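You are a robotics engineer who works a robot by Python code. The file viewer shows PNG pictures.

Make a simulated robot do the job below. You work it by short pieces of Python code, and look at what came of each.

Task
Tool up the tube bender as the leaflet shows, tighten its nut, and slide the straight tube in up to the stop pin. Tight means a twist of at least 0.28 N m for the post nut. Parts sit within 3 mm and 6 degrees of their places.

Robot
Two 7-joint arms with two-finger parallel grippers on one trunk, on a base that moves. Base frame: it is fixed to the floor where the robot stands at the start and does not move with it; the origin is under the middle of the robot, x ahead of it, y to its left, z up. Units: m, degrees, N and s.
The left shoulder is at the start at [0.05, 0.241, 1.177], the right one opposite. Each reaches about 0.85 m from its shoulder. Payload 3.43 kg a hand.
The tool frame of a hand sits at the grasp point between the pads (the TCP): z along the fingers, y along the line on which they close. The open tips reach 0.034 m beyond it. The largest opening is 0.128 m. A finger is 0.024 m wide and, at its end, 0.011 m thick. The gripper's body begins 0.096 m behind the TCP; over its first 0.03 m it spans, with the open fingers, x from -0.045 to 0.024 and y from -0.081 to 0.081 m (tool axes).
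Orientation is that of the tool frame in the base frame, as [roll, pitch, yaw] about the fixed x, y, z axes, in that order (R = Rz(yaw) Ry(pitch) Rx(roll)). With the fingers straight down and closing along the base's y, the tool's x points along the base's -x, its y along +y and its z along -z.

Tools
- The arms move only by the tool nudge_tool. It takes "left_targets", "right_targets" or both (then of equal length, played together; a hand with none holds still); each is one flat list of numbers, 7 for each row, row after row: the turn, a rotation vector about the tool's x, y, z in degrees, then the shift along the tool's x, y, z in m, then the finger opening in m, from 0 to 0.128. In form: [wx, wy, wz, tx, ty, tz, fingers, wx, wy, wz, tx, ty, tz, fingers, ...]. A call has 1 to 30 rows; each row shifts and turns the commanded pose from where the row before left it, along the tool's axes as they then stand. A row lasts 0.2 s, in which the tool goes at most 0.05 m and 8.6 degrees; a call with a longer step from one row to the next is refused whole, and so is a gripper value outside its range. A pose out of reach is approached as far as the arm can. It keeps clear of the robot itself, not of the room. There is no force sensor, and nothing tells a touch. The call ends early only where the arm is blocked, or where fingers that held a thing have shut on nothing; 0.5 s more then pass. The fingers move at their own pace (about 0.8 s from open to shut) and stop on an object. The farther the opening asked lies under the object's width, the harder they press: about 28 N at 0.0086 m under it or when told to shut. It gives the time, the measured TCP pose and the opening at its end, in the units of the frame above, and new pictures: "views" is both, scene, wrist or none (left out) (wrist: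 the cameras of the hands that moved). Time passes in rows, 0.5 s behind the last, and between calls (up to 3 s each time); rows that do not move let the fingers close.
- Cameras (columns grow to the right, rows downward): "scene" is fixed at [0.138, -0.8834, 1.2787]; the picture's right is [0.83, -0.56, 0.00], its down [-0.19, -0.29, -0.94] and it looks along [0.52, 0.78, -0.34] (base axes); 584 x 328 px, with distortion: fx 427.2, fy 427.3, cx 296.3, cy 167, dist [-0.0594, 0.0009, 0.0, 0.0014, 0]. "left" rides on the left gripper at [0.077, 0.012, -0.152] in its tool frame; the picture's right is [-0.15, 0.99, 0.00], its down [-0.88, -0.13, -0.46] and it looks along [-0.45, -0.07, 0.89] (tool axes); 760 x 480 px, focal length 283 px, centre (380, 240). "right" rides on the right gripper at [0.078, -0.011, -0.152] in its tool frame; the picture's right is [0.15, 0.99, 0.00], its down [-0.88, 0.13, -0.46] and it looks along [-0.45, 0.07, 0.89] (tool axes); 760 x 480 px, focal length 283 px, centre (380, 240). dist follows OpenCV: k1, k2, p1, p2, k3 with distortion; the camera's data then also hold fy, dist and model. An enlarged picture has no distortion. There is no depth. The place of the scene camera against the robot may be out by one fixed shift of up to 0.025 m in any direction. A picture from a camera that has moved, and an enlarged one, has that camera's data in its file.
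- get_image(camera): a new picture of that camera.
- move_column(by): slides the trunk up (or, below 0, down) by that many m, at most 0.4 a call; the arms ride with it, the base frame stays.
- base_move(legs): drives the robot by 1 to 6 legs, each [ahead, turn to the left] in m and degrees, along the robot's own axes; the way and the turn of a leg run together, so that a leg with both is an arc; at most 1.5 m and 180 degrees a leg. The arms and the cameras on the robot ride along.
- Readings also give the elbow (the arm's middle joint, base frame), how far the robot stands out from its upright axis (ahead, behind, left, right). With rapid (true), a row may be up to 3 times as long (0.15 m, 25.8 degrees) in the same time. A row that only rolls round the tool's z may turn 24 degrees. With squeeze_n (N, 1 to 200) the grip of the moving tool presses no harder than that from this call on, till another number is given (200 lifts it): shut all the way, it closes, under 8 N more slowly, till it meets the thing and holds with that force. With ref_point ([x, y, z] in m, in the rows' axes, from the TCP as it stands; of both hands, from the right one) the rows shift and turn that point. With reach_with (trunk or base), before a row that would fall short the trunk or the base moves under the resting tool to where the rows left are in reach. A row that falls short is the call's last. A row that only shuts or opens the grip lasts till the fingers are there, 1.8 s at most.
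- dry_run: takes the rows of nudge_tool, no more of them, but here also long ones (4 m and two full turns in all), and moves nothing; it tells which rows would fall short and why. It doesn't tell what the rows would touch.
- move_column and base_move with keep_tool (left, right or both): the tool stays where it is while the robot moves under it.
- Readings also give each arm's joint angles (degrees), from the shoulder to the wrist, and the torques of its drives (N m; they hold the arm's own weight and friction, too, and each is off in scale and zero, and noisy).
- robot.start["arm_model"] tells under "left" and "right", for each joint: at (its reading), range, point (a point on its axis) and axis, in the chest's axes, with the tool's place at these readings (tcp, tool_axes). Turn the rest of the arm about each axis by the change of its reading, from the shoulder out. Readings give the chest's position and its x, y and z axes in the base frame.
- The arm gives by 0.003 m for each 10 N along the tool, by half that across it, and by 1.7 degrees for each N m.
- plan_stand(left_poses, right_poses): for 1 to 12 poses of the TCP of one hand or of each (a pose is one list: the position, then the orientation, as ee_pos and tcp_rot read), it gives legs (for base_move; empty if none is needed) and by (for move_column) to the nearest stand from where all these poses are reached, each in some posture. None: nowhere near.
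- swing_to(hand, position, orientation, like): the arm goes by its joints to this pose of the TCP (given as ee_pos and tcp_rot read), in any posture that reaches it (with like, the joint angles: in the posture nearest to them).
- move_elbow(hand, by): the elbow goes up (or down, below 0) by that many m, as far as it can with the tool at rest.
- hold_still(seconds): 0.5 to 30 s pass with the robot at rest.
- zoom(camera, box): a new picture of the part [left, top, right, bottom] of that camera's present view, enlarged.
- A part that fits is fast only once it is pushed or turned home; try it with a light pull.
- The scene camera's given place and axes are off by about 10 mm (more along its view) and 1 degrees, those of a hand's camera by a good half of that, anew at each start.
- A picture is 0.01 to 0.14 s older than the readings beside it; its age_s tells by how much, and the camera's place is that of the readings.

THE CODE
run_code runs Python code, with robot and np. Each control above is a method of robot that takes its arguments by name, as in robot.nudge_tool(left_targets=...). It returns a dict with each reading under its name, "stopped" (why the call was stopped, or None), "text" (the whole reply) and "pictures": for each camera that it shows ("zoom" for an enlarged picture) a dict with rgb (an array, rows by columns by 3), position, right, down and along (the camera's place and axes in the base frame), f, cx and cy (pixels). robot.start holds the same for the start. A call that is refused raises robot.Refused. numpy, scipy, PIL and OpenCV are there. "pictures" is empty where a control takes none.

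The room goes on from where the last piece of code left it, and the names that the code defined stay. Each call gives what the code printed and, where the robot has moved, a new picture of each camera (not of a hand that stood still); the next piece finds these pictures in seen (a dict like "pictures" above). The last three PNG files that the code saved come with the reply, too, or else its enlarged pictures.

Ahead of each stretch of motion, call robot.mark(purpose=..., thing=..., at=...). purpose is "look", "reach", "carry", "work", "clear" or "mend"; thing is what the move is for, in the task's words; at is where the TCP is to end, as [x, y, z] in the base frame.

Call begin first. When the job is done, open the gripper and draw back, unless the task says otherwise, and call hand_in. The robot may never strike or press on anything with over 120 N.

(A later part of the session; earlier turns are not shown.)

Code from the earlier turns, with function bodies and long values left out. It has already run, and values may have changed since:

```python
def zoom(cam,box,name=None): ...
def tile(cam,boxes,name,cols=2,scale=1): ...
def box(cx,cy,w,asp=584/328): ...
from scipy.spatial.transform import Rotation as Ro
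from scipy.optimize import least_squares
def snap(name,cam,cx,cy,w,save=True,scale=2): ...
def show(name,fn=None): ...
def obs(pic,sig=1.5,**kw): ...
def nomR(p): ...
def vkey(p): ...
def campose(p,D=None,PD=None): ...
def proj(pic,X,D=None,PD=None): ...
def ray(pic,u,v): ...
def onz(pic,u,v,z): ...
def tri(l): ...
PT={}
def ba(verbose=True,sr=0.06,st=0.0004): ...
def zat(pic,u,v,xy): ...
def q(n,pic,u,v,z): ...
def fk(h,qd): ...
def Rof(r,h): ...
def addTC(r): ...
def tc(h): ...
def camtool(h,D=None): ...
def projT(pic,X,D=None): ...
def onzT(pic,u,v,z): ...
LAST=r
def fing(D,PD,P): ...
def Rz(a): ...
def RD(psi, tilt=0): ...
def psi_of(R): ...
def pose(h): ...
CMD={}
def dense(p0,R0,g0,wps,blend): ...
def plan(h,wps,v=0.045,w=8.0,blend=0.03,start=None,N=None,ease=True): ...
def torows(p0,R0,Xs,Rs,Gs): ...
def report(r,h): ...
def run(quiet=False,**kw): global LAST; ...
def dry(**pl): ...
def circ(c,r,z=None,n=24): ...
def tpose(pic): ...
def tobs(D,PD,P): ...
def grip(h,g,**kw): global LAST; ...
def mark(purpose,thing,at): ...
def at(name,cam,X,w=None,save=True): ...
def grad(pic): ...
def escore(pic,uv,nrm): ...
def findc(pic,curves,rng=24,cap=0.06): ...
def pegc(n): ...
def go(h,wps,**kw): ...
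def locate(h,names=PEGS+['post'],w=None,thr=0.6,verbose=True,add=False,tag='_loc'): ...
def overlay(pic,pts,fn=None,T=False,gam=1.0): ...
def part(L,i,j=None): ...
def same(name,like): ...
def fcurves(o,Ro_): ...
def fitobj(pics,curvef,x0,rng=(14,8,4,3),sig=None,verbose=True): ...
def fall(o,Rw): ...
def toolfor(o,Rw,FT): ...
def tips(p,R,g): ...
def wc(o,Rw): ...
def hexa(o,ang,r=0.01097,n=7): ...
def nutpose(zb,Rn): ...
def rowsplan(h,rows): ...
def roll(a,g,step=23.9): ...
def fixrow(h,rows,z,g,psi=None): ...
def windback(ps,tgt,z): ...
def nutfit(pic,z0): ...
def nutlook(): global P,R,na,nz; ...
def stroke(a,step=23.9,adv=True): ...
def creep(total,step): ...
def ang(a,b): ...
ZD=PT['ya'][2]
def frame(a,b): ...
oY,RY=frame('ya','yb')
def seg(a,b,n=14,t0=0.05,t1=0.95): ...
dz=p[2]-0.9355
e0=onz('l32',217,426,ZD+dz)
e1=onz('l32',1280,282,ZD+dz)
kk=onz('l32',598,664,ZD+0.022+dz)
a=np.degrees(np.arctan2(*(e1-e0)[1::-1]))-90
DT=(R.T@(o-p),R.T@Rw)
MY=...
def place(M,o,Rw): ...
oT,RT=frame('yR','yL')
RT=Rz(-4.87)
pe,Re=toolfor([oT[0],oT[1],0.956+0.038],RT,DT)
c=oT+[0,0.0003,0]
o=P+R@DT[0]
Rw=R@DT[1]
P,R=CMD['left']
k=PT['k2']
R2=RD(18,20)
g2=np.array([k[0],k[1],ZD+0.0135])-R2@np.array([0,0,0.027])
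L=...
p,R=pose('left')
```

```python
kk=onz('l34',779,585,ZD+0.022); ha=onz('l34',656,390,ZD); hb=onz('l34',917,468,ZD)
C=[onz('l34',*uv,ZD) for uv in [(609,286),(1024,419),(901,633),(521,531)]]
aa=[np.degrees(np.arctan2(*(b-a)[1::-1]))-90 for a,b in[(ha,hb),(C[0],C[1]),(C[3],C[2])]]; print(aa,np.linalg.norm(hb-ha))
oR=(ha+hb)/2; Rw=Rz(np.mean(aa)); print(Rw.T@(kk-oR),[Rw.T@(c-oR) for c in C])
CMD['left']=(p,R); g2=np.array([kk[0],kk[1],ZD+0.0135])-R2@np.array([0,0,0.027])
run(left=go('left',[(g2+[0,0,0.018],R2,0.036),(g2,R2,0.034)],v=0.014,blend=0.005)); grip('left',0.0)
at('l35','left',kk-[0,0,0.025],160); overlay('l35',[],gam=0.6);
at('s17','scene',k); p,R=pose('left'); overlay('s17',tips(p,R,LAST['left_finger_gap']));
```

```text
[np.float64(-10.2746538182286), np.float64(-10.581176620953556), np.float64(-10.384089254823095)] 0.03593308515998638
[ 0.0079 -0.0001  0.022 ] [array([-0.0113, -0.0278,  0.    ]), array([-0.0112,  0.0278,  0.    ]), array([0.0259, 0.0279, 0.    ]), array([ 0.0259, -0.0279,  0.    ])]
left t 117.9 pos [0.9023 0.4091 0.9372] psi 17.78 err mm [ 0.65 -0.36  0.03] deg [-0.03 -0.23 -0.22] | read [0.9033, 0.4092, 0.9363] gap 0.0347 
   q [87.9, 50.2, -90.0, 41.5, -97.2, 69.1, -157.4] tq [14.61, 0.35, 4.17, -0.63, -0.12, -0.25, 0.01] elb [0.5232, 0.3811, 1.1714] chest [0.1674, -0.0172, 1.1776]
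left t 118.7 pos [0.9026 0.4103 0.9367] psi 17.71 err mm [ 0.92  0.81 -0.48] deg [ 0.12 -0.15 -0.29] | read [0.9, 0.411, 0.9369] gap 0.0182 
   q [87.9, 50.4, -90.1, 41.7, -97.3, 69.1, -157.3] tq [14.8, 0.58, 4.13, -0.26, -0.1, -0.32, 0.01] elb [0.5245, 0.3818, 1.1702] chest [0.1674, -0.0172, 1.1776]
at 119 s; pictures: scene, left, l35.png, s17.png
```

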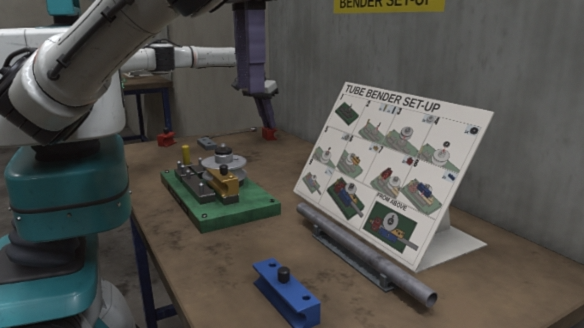

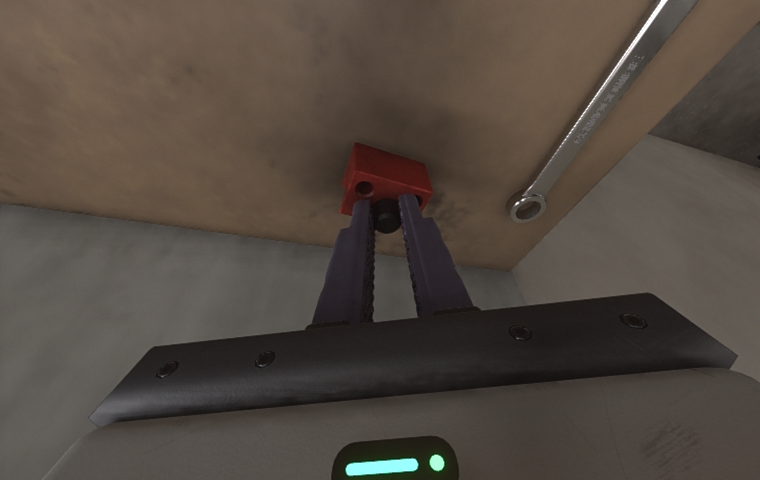

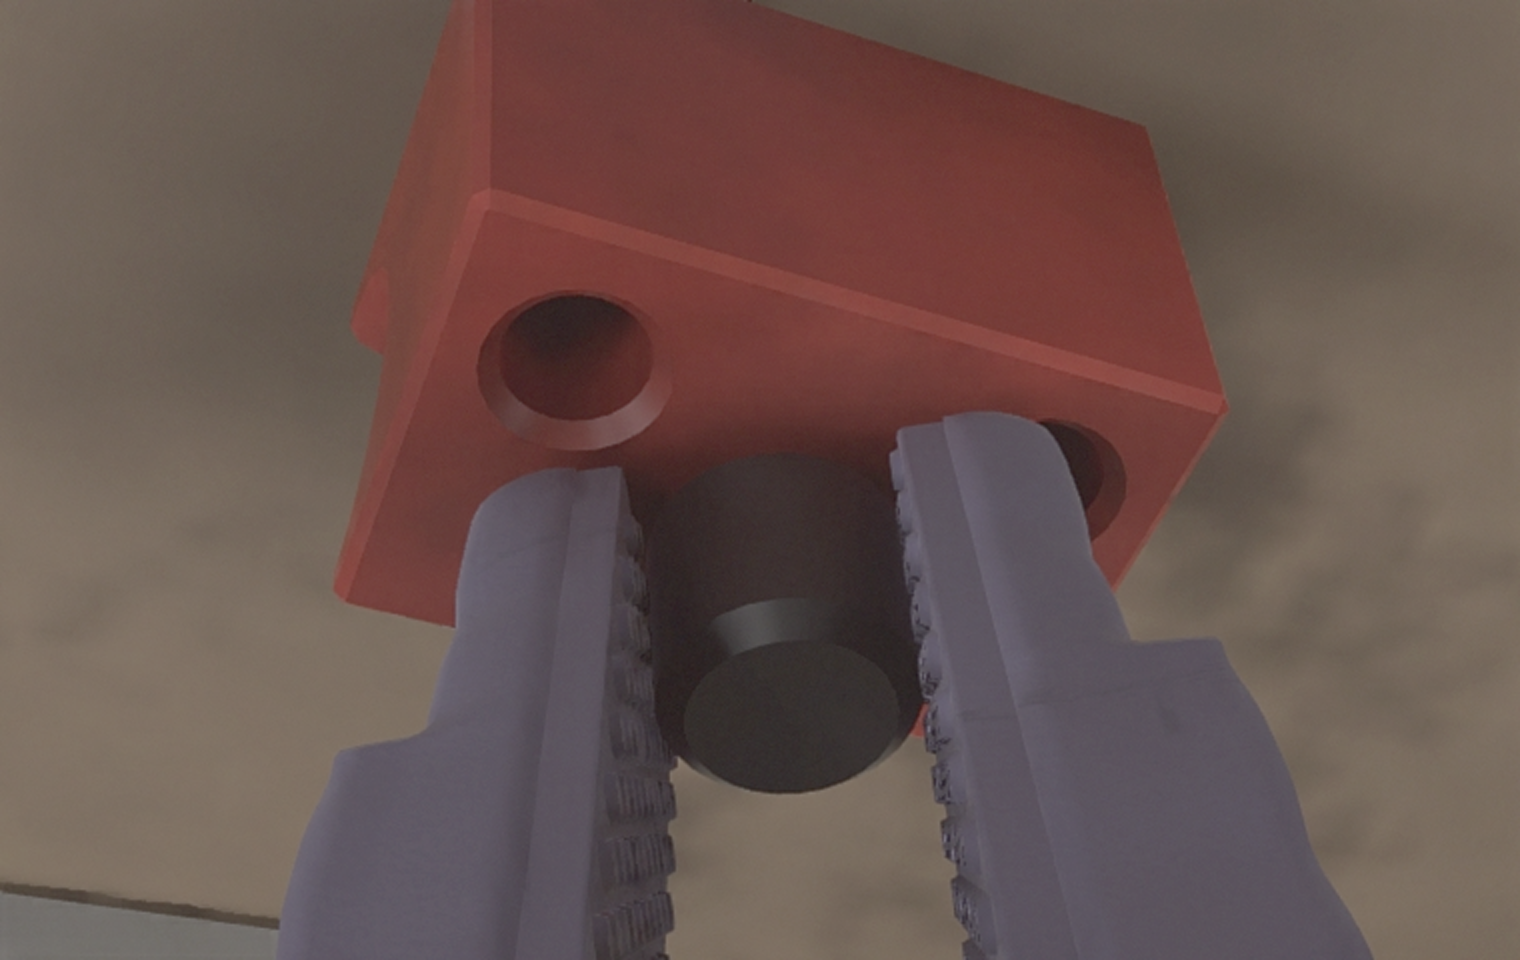

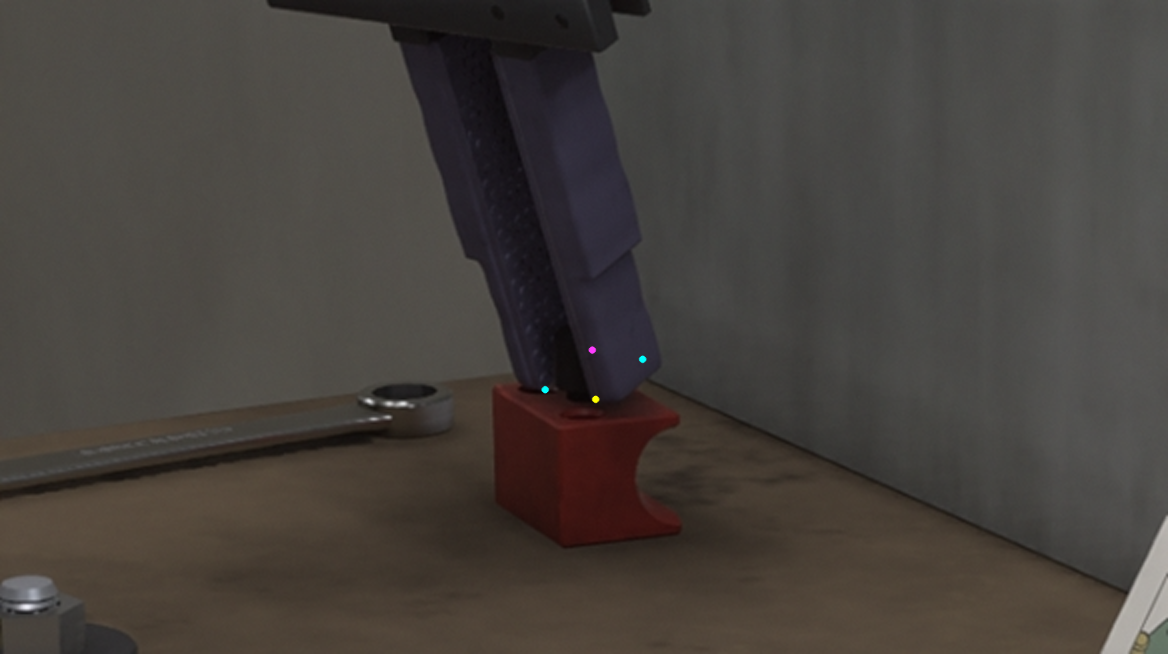

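```python
RP={'ha':[0,-0.018,0],'hb':[0,0.018,0],'k':[0.008,0,0.022],'c0':[-0.0112,-0.0279,0],'c1':[-0.0112,0.0279,0],'c2':[0.026,0.0279,0],'c3':[0.026,-0.0279,0]}
def pnp(l,MP,o0,a0,sz=0.0006,stilt=0.15):
    def mk(x): return x[:3],Ro.from_euler('xyz',x[3:],degrees=True).as_matrix()
    def res(x):
        o,Rw=mk(x); return np.concatenate([(proj(pic,o+Rw@np.array(MP[n]))-uv)/1.5 for pic,n,uv in l]+[[(x[2]-o0[2])/sz],x[3:5]/stilt])
    s_=least_squares(res,np.r_[o0,0,0,a0],x_scale=[.001]*3+[1]*3); print('pnp',s_.x,'res',(s_.fun).round(1)); return mk(s_.x)
o,Rw=pnp([('l35','ha',(575,372)),('l35','c0',(489,207)),('l35','c1',(1217,414)),('l35','c3',(347,601)),('l35','k',(792,720))],RP,oR,-10.4)
p,R=tpose('l35'); DT=(R.T@(o-p),R.T@Rw)
def boxm(x0,x1,y0,y1,z,n=14): V=[[x0,y0,z],[x0,y1,z],[x1,y1,z],[x1,y0,z]]; return np.concatenate([seg(V[i],V[(i+1)%4],n) for i in range(4)])
MR=[circ(RP['k'],0.0075),circ(RP['ha'],0.007),circ(RP['hb'],0.007),boxm(-0.0112,0.026,-0.0279,0.0279,0),boxm(-0.012,0.027,-0.029,0.029,-0.037)]
oT,_=frame('rfR','rfL'); RT=Rz(175.13)
pe,Re=toolfor([oT[0],oT[1],0.954+0.038],RT,DT); CMD['left']=(p,R); rot=185.5
mark('carry','red die',pe-[0,0,0.044])
L=go('left',[(p+[0,0,0.025],R),([0.80,0.33,1.03],Rz(rot*0.3)@R),([pe[0]+0.10,pe[1]+0.05,1.06],Rz(rot*0.75)@R),(pe+[0,0,0.022],Re),(pe,Re)],v=0.025,w=8.4,blend=0.03); dry(left=L); run(left=L)
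P,R=locate('left',names=['bR','bL','rnR','rnL','rfR','rfL','post']); locate('right',names=['bR','bL','rnR','rnL','post']); o=P+R@DT[0]; Rw=R@DT[1]; print(o-oT,Ro.from_matrix(Rw).as_euler('xyz',degrees=True))
at('l33','left',o,220);at('s18','scene',o-[0,0,0.025]);at('r18','right',o-[0,0,0.025])
for k_ in('l33','s18','r18'): overlay(k_,place(MR,o,Rw),gam=0.7)
```

```text
pnp [  0.9038   0.4146   0.8978  -0.0205  -0.02   -10.3022] res [ 0.6  0.4 -0.2  0.1  0.7 -0.2 -0.6 -0.1 -0.6 -0.1 -1.  -0.1 -0.1]
every row is in reach [26]
left t 124.3 pos [0.5236 0.1153 1.031 ] psi -156.58 err mm [-0.2   1.33  0.04] deg [-0.09  0.17  0.27] | read [0.5245, 0.1134, 1.03] gap 0.0182 
   q [126.5, 56.5, -118.4, 118.7, -51.1, 83.3, 89.4] tq [10.93, -2.8, 6.12, -2.5, 0.93, 0.09, -0.04] elb [0.4743, 0.4199, 1.278] chest [0.1676, -0.0174, 1.1751]
located by [('bR', 0.5), ('post', 0.4)] 
  pos [0.5243 0.1141 1.0311] psi -156.57 zaxis [-0.3174 -0.1398 -0.9379] vs cmd mm [0.47 0.14 0.15] deg [-0.08  0.1   0.29]
located by [('bR', 0.5), ('bL', 0.4), ('rnR', 0.1), ('rnL', 0.6), ('post', 0.3)] 
  pos [ 0.4512 -0.2923  1.1995] psi -11.83 zaxis [-0.0007  0.0016 -1.    ] vs cmd mm [ 1.19 -2.27 -0.55] deg [0.09 0.04 0.17]
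[0.0004 0.0001 0.0599] [  0.0868  -0.0969 175.417 ]
at 124 s; pictures: scene, left, l33.png, s18.png, r18.png
```

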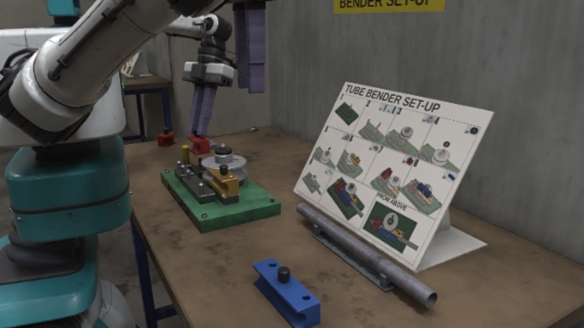

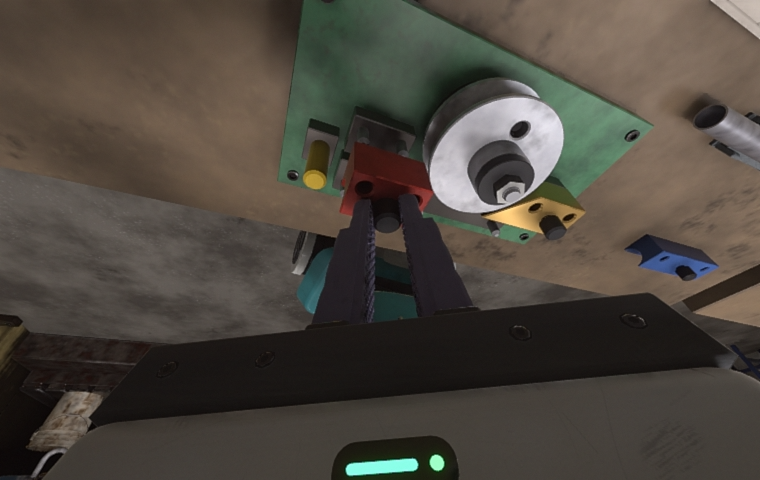

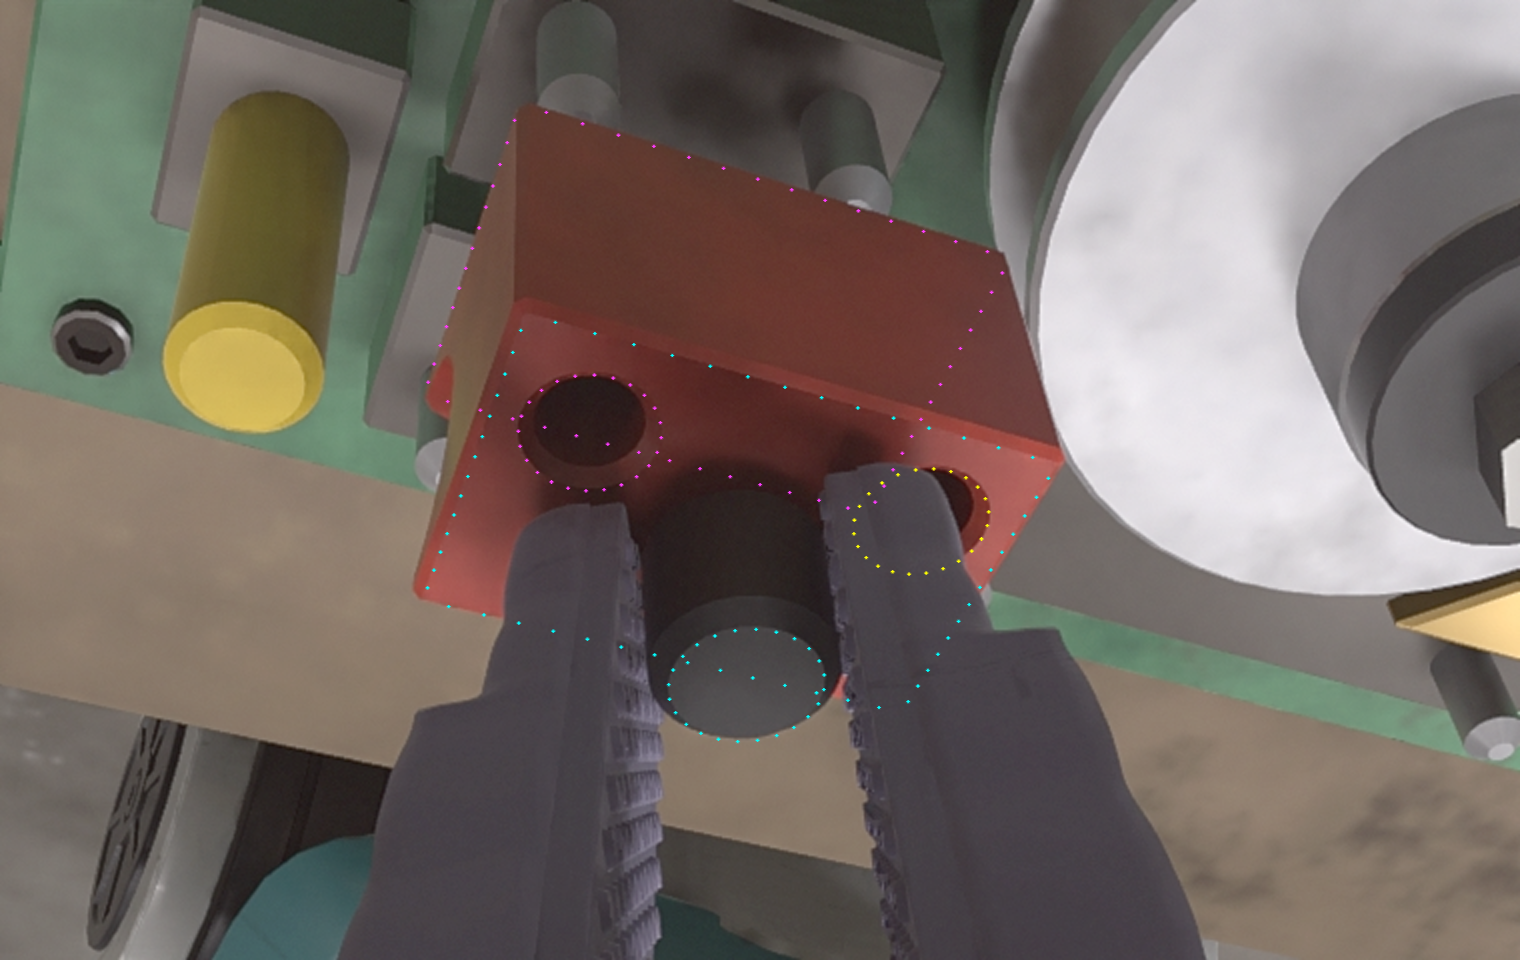

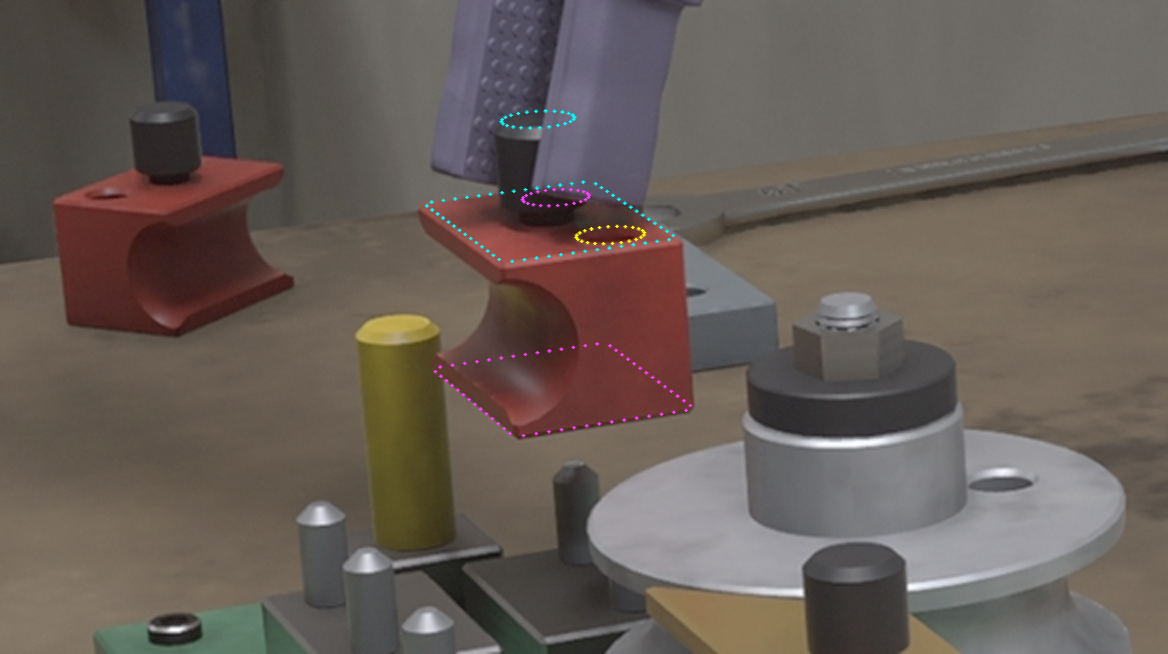

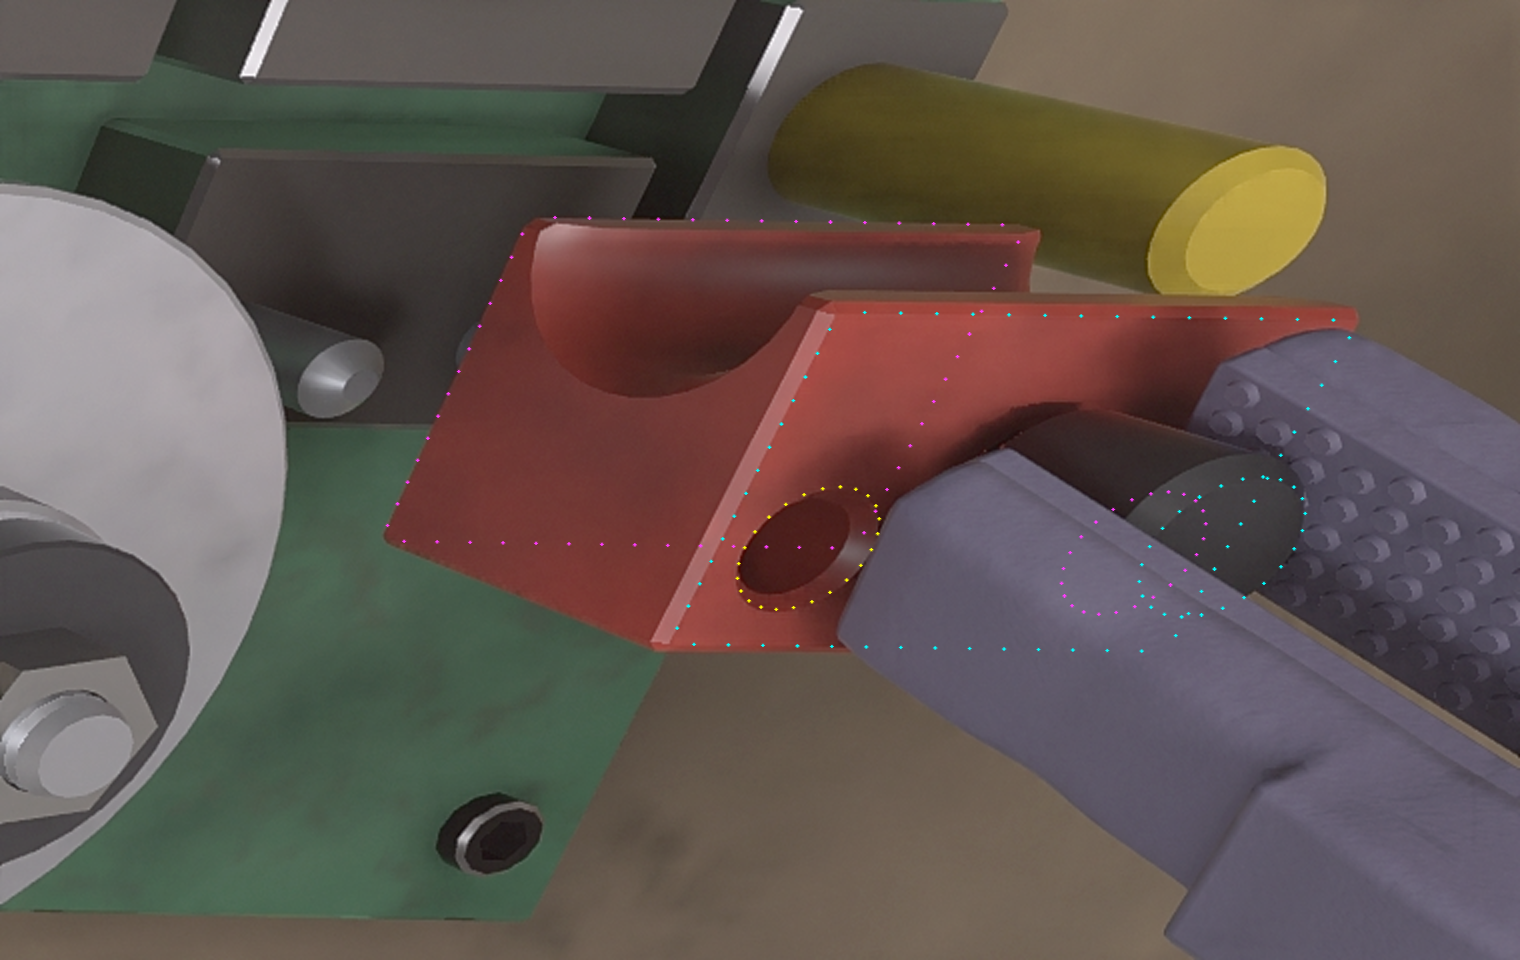

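```python
CMD['left']=(P,R); c=oT
run(left=go('left',[toolfor([c[0],c[1],0.986],RT,DT),toolfor([c[0],c[1],0.9468],RT,DT)],v=0.009,blend=0.002))
P,R=locate('left',names=['bR','bL','rnR','rnL','post']); o=P+R@DT[0]; Rw=R@DT[1]; print(o,o-oT,Ro.from_matrix(Rw).as_euler('xyz',degrees=True))
at('s18','scene',o-[0,0,0.015]); overlay('s18',place(MR,np.array([oT[0],oT[1],0.9482]),RT),gam=0.7);
```

```text
left t 126.0 pos [0.524  0.1126 0.9871] psi -157.03 err mm [ 0.23 -1.42  1.37] deg [-0.03  0.06 -0.18] | read [0.5242, 0.1136, 0.9868] gap 0.0182 
   q [122.3, 56.0, -122.1, 120.4, -56.1, 77.4, 88.3] tq [10.64, -2.37, 5.62, -1.3, 0.82, 0.09, 0.0] elb [0.4797, 0.4143, 1.268] chest [0.1676, -0.0174, 1.1754]
located by [('bR', 0.5), ('rnL', 0.7), ('post', 0.2)] 
  pos [0.5232 0.1131 0.9872] psi -156.98 zaxis [-0.3186 -0.1335 -0.9384] vs cmd mm [-0.62 -0.89  1.41] deg [ 0.17  0.11 -0.12]
[0.5223 0.1088 0.9482] [-0.0007 -0.0008  0.016 ] [ -0.1582  -0.128  175.0087]
at 126 s; pictures: scene, left, s18.png
```

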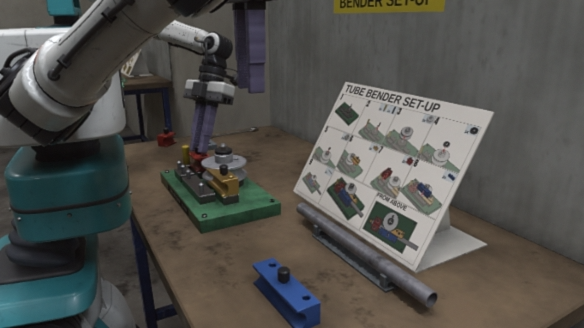

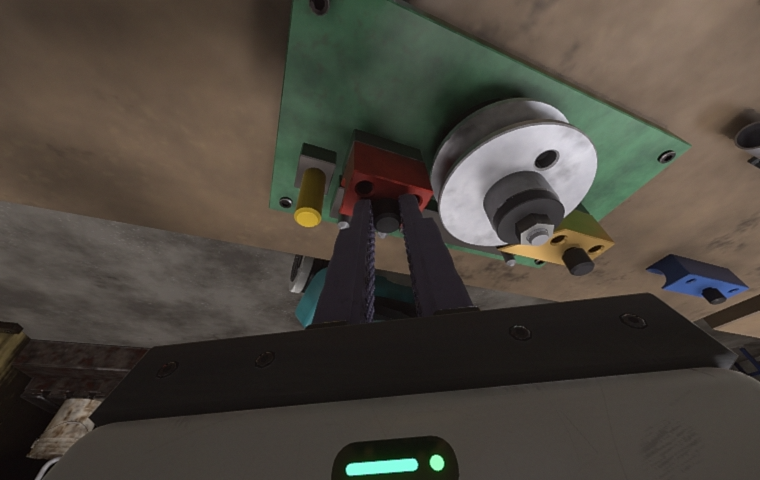

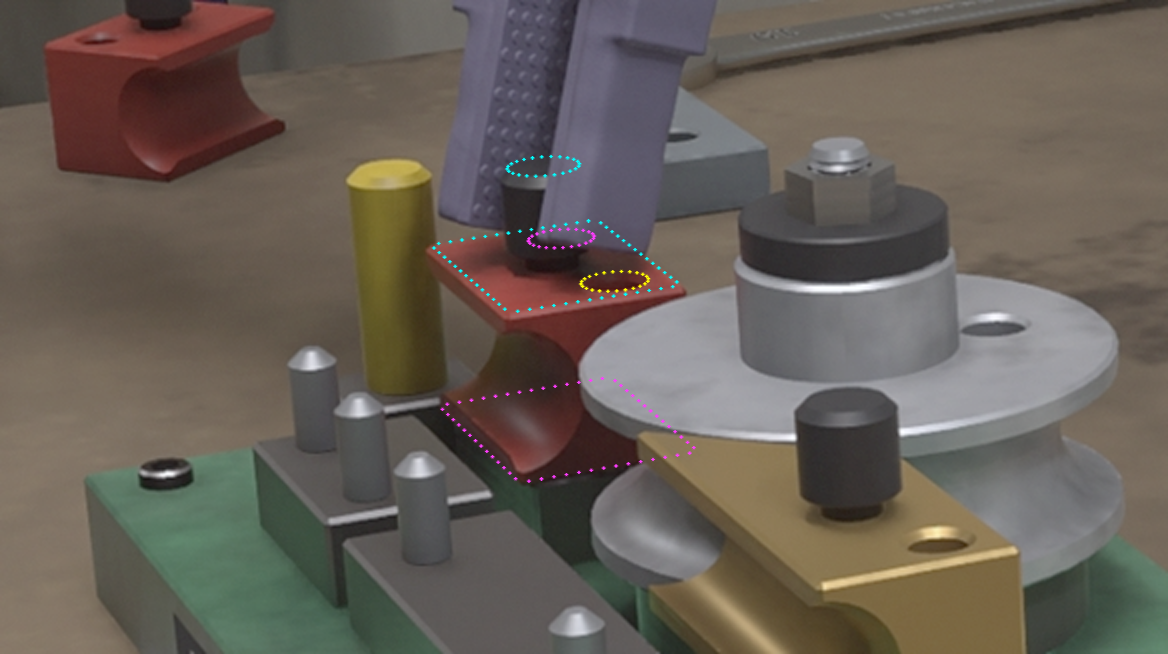

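```python
mark('clear','red die',[P[0],P[1],1.04]); grip('left',0.035)
CMD['left']=locate('left',names=['bR','bL','rnR','rnL','post']); P,R=CMD['left']
k=PT['k1']; R1=RD(124.5); g1=np.array([k[0],k[1],ZD+0.0375])
mark('reach','second red die',g1)
L=go('left',[([P[0],P[1],1.01],R),([P[0]+0.002,P[1]+0.005,1.045],R),(g1+[0,0,0.075],R1),(g1+[0,0,0.029],R1)],blend=0.03); dry(left=L); run(left=L)
at('l36','left',k-[0,0,0.02],200); p,R=pose('left')
oR,Rw=frame('r1a','r1b')
overlay('l36',place(MR[:4],oR,Rw),gam=0.7);
at('s17','scene',k); overlay('s17',tips(p,R,LAST['left_finger_gap']));
```

```text
left t 126.5 pos [0.5231 0.1127 0.9862] psi -157.08 err mm [-0.75 -1.33  0.42] deg [-0.03  0.13 -0.22] | read [0.5238, 0.1136, 0.9847] gap 0.0354 
   q [122.2, 56.0, -122.1, 120.3, -56.2, 77.3, 88.3] tq [9.26, -2.32, 5.04, -1.34, 0.37, 0.03, 0.02] elb [0.4815, 0.4175, 1.2666] chest [0.1674, -0.0175, 1.1754]
located by [('bR', 0.5), ('post', 0.3)] 
  pos [0.5233 0.1127 0.9858] psi -157.08 zaxis [-0.3179 -0.1353 -0.9384] vs cmd mm [-0.48 -1.25  0.04] deg [ 0.03  0.06 -0.23]
every row is in reach [14]
left t 129.7 pos [0.577  0.5536 0.966 ] psi 124.52 err mm [1.77 0.85 1.17] deg [ 0.05 -0.09  0.02] | read [0.576, 0.5536, 0.9666] gap 0.0354 
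   q [121.7, 104.9, -108.1, 89.0, -98.3, 102.4, -58.9] tq [2.85, -7.85, 5.9, 0.72, -0.01, 0.04, 0.05] elb [0.283, 0.5153, 1.1385] chest [0.1672, -0.0179, 1.1772]
at 130 s; pictures: scene, left, l36.png, s17.png
```

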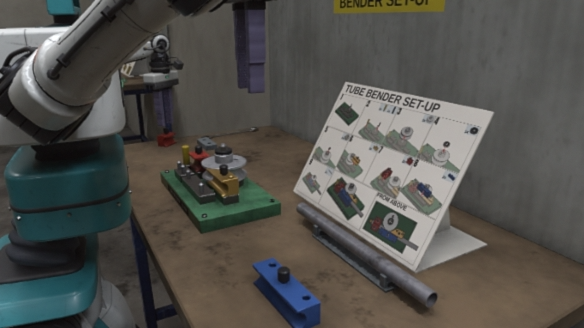

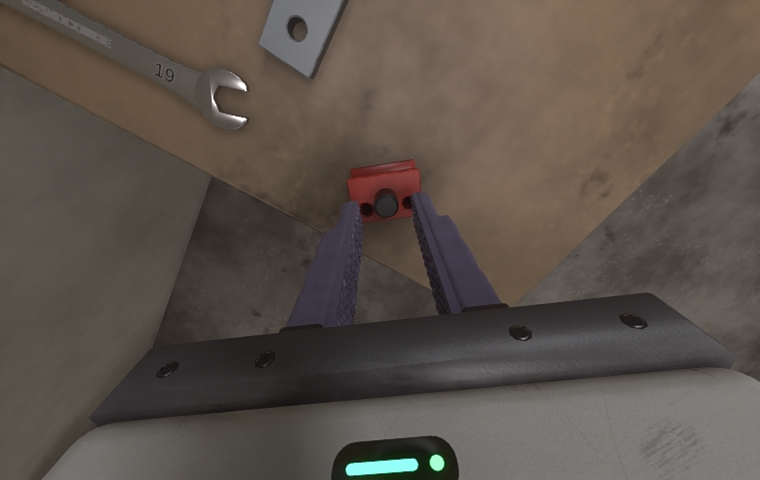

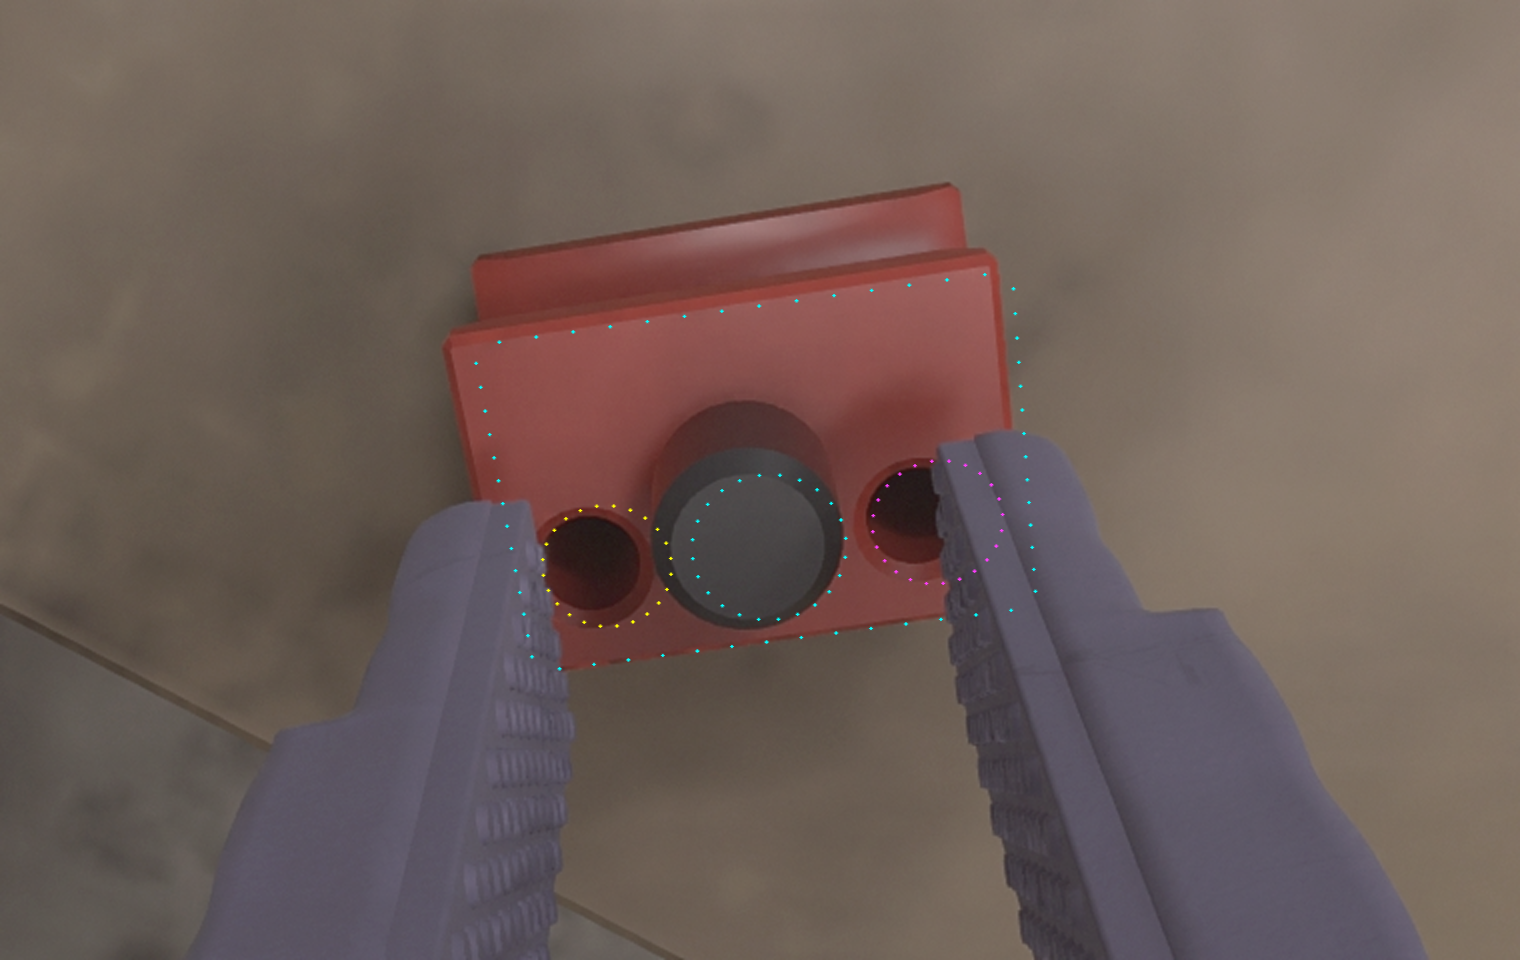

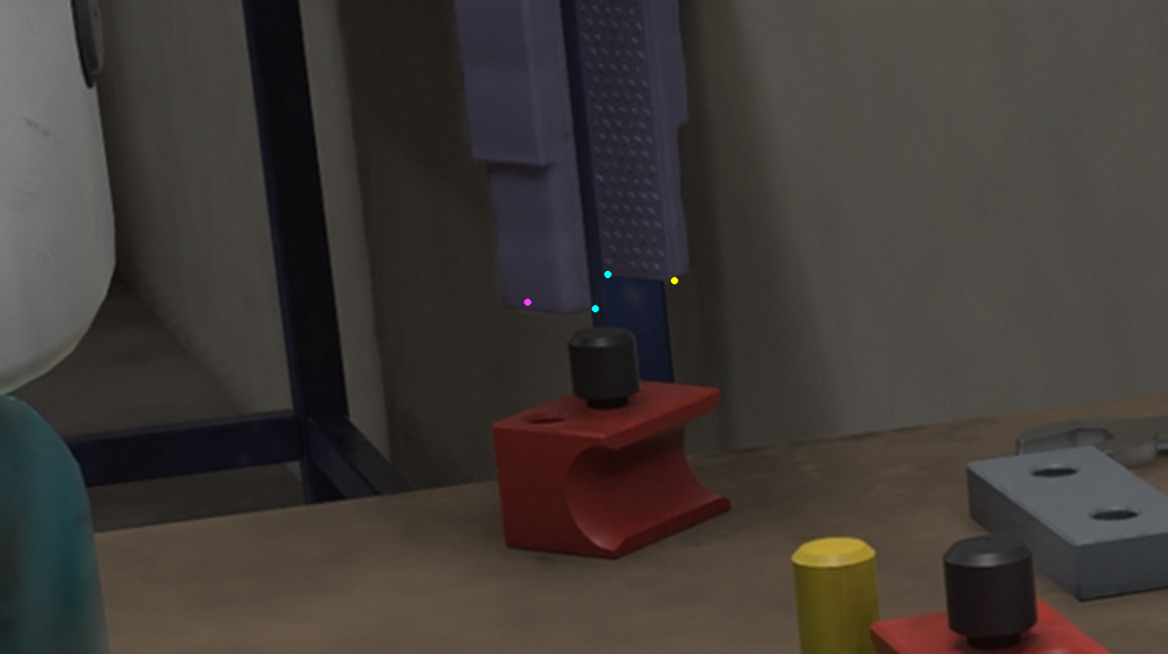

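```python
o,Rw=pnp([('l36','hb',(589,568)),('l36','c2',(451,347)),('l36','c3',(990,266)),('l36','k',(748,548))],RP,oR,-55.5)
kk=o+Rw@np.array(RP['k']); CMD['left']=(p,R); g1=kk+[0,0,0.0155]
run(left=go('left',[(g1,R1,0.032)],v=0.015)); grip('left',0.0)
at('l37','left',kk-[0,0,0.025],160); overlay('l37',[],gam=0.6);
```

```text
pnp [  0.5723   0.5599   0.8985   0.0008  -0.0152 -54.888 ] res [-0.  -0.4  0.1  0.5  0.   0.3 -0.  -0.4  0.4  0.  -0.1]
left t 130.7 pos [0.5763 0.5539 0.9367] psi 124.70 err mm [-0.58  0.55  0.69] deg [ 0.07 -0.14  0.2 ] | read [0.5759, 0.5552, 0.9355] gap 0.0324 
   q [119.3, 105.7, -111.4, 89.0, -97.9, 96.8, -59.0] tq [2.72, -7.29, 5.91, 0.62, 0.01, 0.1, -0.03] elb [0.2801, 0.5137, 1.1399] chest [0.1671, -0.0179, 1.1771]
left t 131.5 pos [0.5761 0.5538 0.9367] psi 124.68 err mm [-0.78  0.49  0.69] deg [ 0.09 -0.17  0.18] | read [0.5758, 0.5551, 0.9354] gap 0.0184 
   q [119.3, 105.8, -111.3, 89.1, -97.9, 96.7, -59.0] tq [2.94, -7.85, 5.97, 0.07, 0.08, 0.0, -0.04] elb [0.2784, 0.5171, 1.1367] chest [0.1671, -0.0179, 1.1771]
at 132 s; pictures: scene, left, l37.png
```

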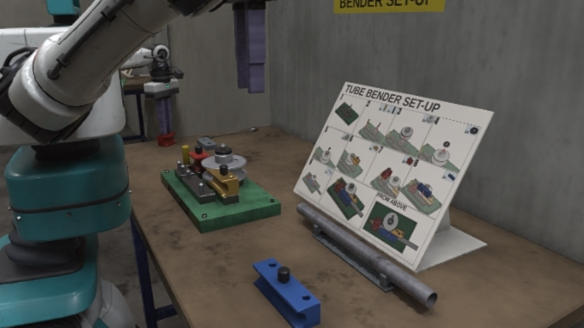

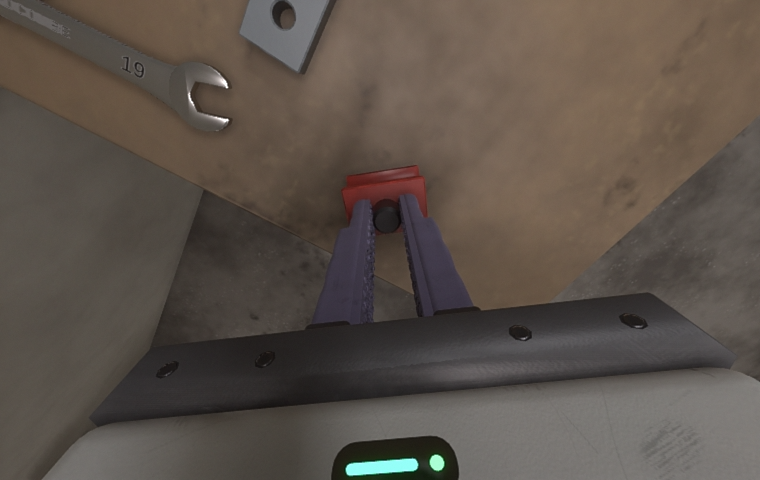

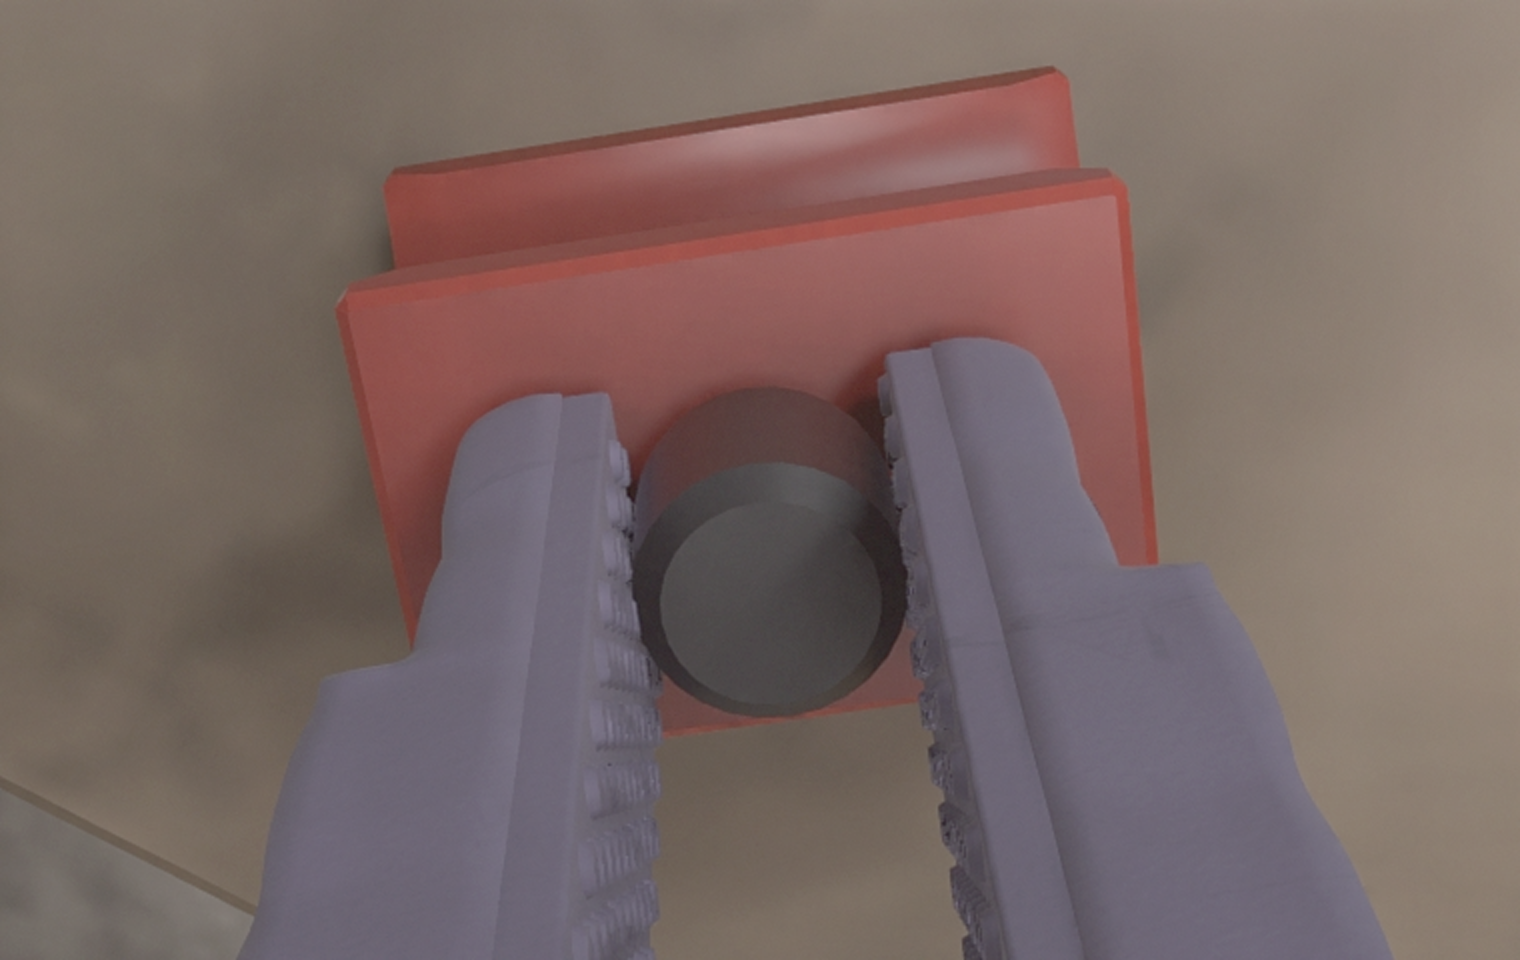

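```python
o,Rw=pnp([('l37','c2',(348,311)),('l37','c3',(1115,195)),('l37','k',(771,605))],RP,o,-55)
p,R=tpose('l37'); DT=(R.T@(o-p),R.T@Rw); CMD['left']=(p,R)
oT,_=frame('rnR','rnL'); RT=Rz(-4.87)
pe,Re=toolfor([oT[0]-0.001,oT[1],0.956+0.038],RT,DT)
mark('carry','second red die',pe-[0,0,0.046])
L=go('left',[(p+[0,0,0.03],R),([0.55,0.44,1.05],Rz(14)@R),([pe[0],pe[1],1.062],Re),(pe,Re)],v=0.04,blend=0.028); dry(left=L); run(left=L)
P,R=locate('left',names=['bR','bL','rnR','rnL','post']); locate('right',names=['bR','bL','rnR','post']); o=P+R@DT[0]; Rw=R@DT[1]; print(o-oT,Ro.from_matrix(Rw).as_euler('xyz',degrees=True))
at('l33','left',o,220);at('s18','scene',o-[0,0,0.025]);at('r18','right',o-[0,0,0.025])
for k_ in('l33','s18','r18'): overlay(k_,place(MR,o,Rw),gam=0.7)
```

```text
pnp [  0.5724   0.5591   0.8989   0.0094  -0.0509 -54.5506] res [ 0.1  0.4  0.1  0.3 -0.2 -0.8  0.6  0.1 -0.3]
every row is in reach [15]
left t 135.0 pos [0.4707 0.1139 1.0315] psi 174.37 err mm [-1.82  0.2  -0.31] deg [0.05 0.08 0.01] | read [0.4706, 0.1142, 1.0315] gap 0.0184 
   q [106.9, 56.2, -84.2, 141.0, -68.3, 95.2, 92.7] tq [8.8, -1.58, 4.88, -2.9, -0.02, 0.08, 0.04] elb [0.4988, 0.4123, 1.2333] chest [0.1679, -0.0177, 1.1771]
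located by [('bR', 0.2), ('bL', 0.4), ('post', 0.2)] 
  pos [0.47   0.1141 1.0315] psi 174.42 zaxis [-0.0024  0.0042 -1.    ] vs cmd mm [-2.51  0.39 -0.36] deg [0.06 0.13 0.05]
located by [('bR', 0.4), ('bL', 0.3), ('rnR', 0.2), ('post', 0.1)] 
  pos [ 0.4509 -0.292   1.1996] psi -11.85 zaxis [-0.0002  0.0011 -1.    ] vs cmd mm [ 0.89 -1.95 -0.43] deg [0.07 0.01 0.15]
[-0.0036  0.0004  0.0614] [ 0.047   0.1349 -4.818 ]
at 135 s; pictures: scene, left, l33.png, s18.png, r18.png
```

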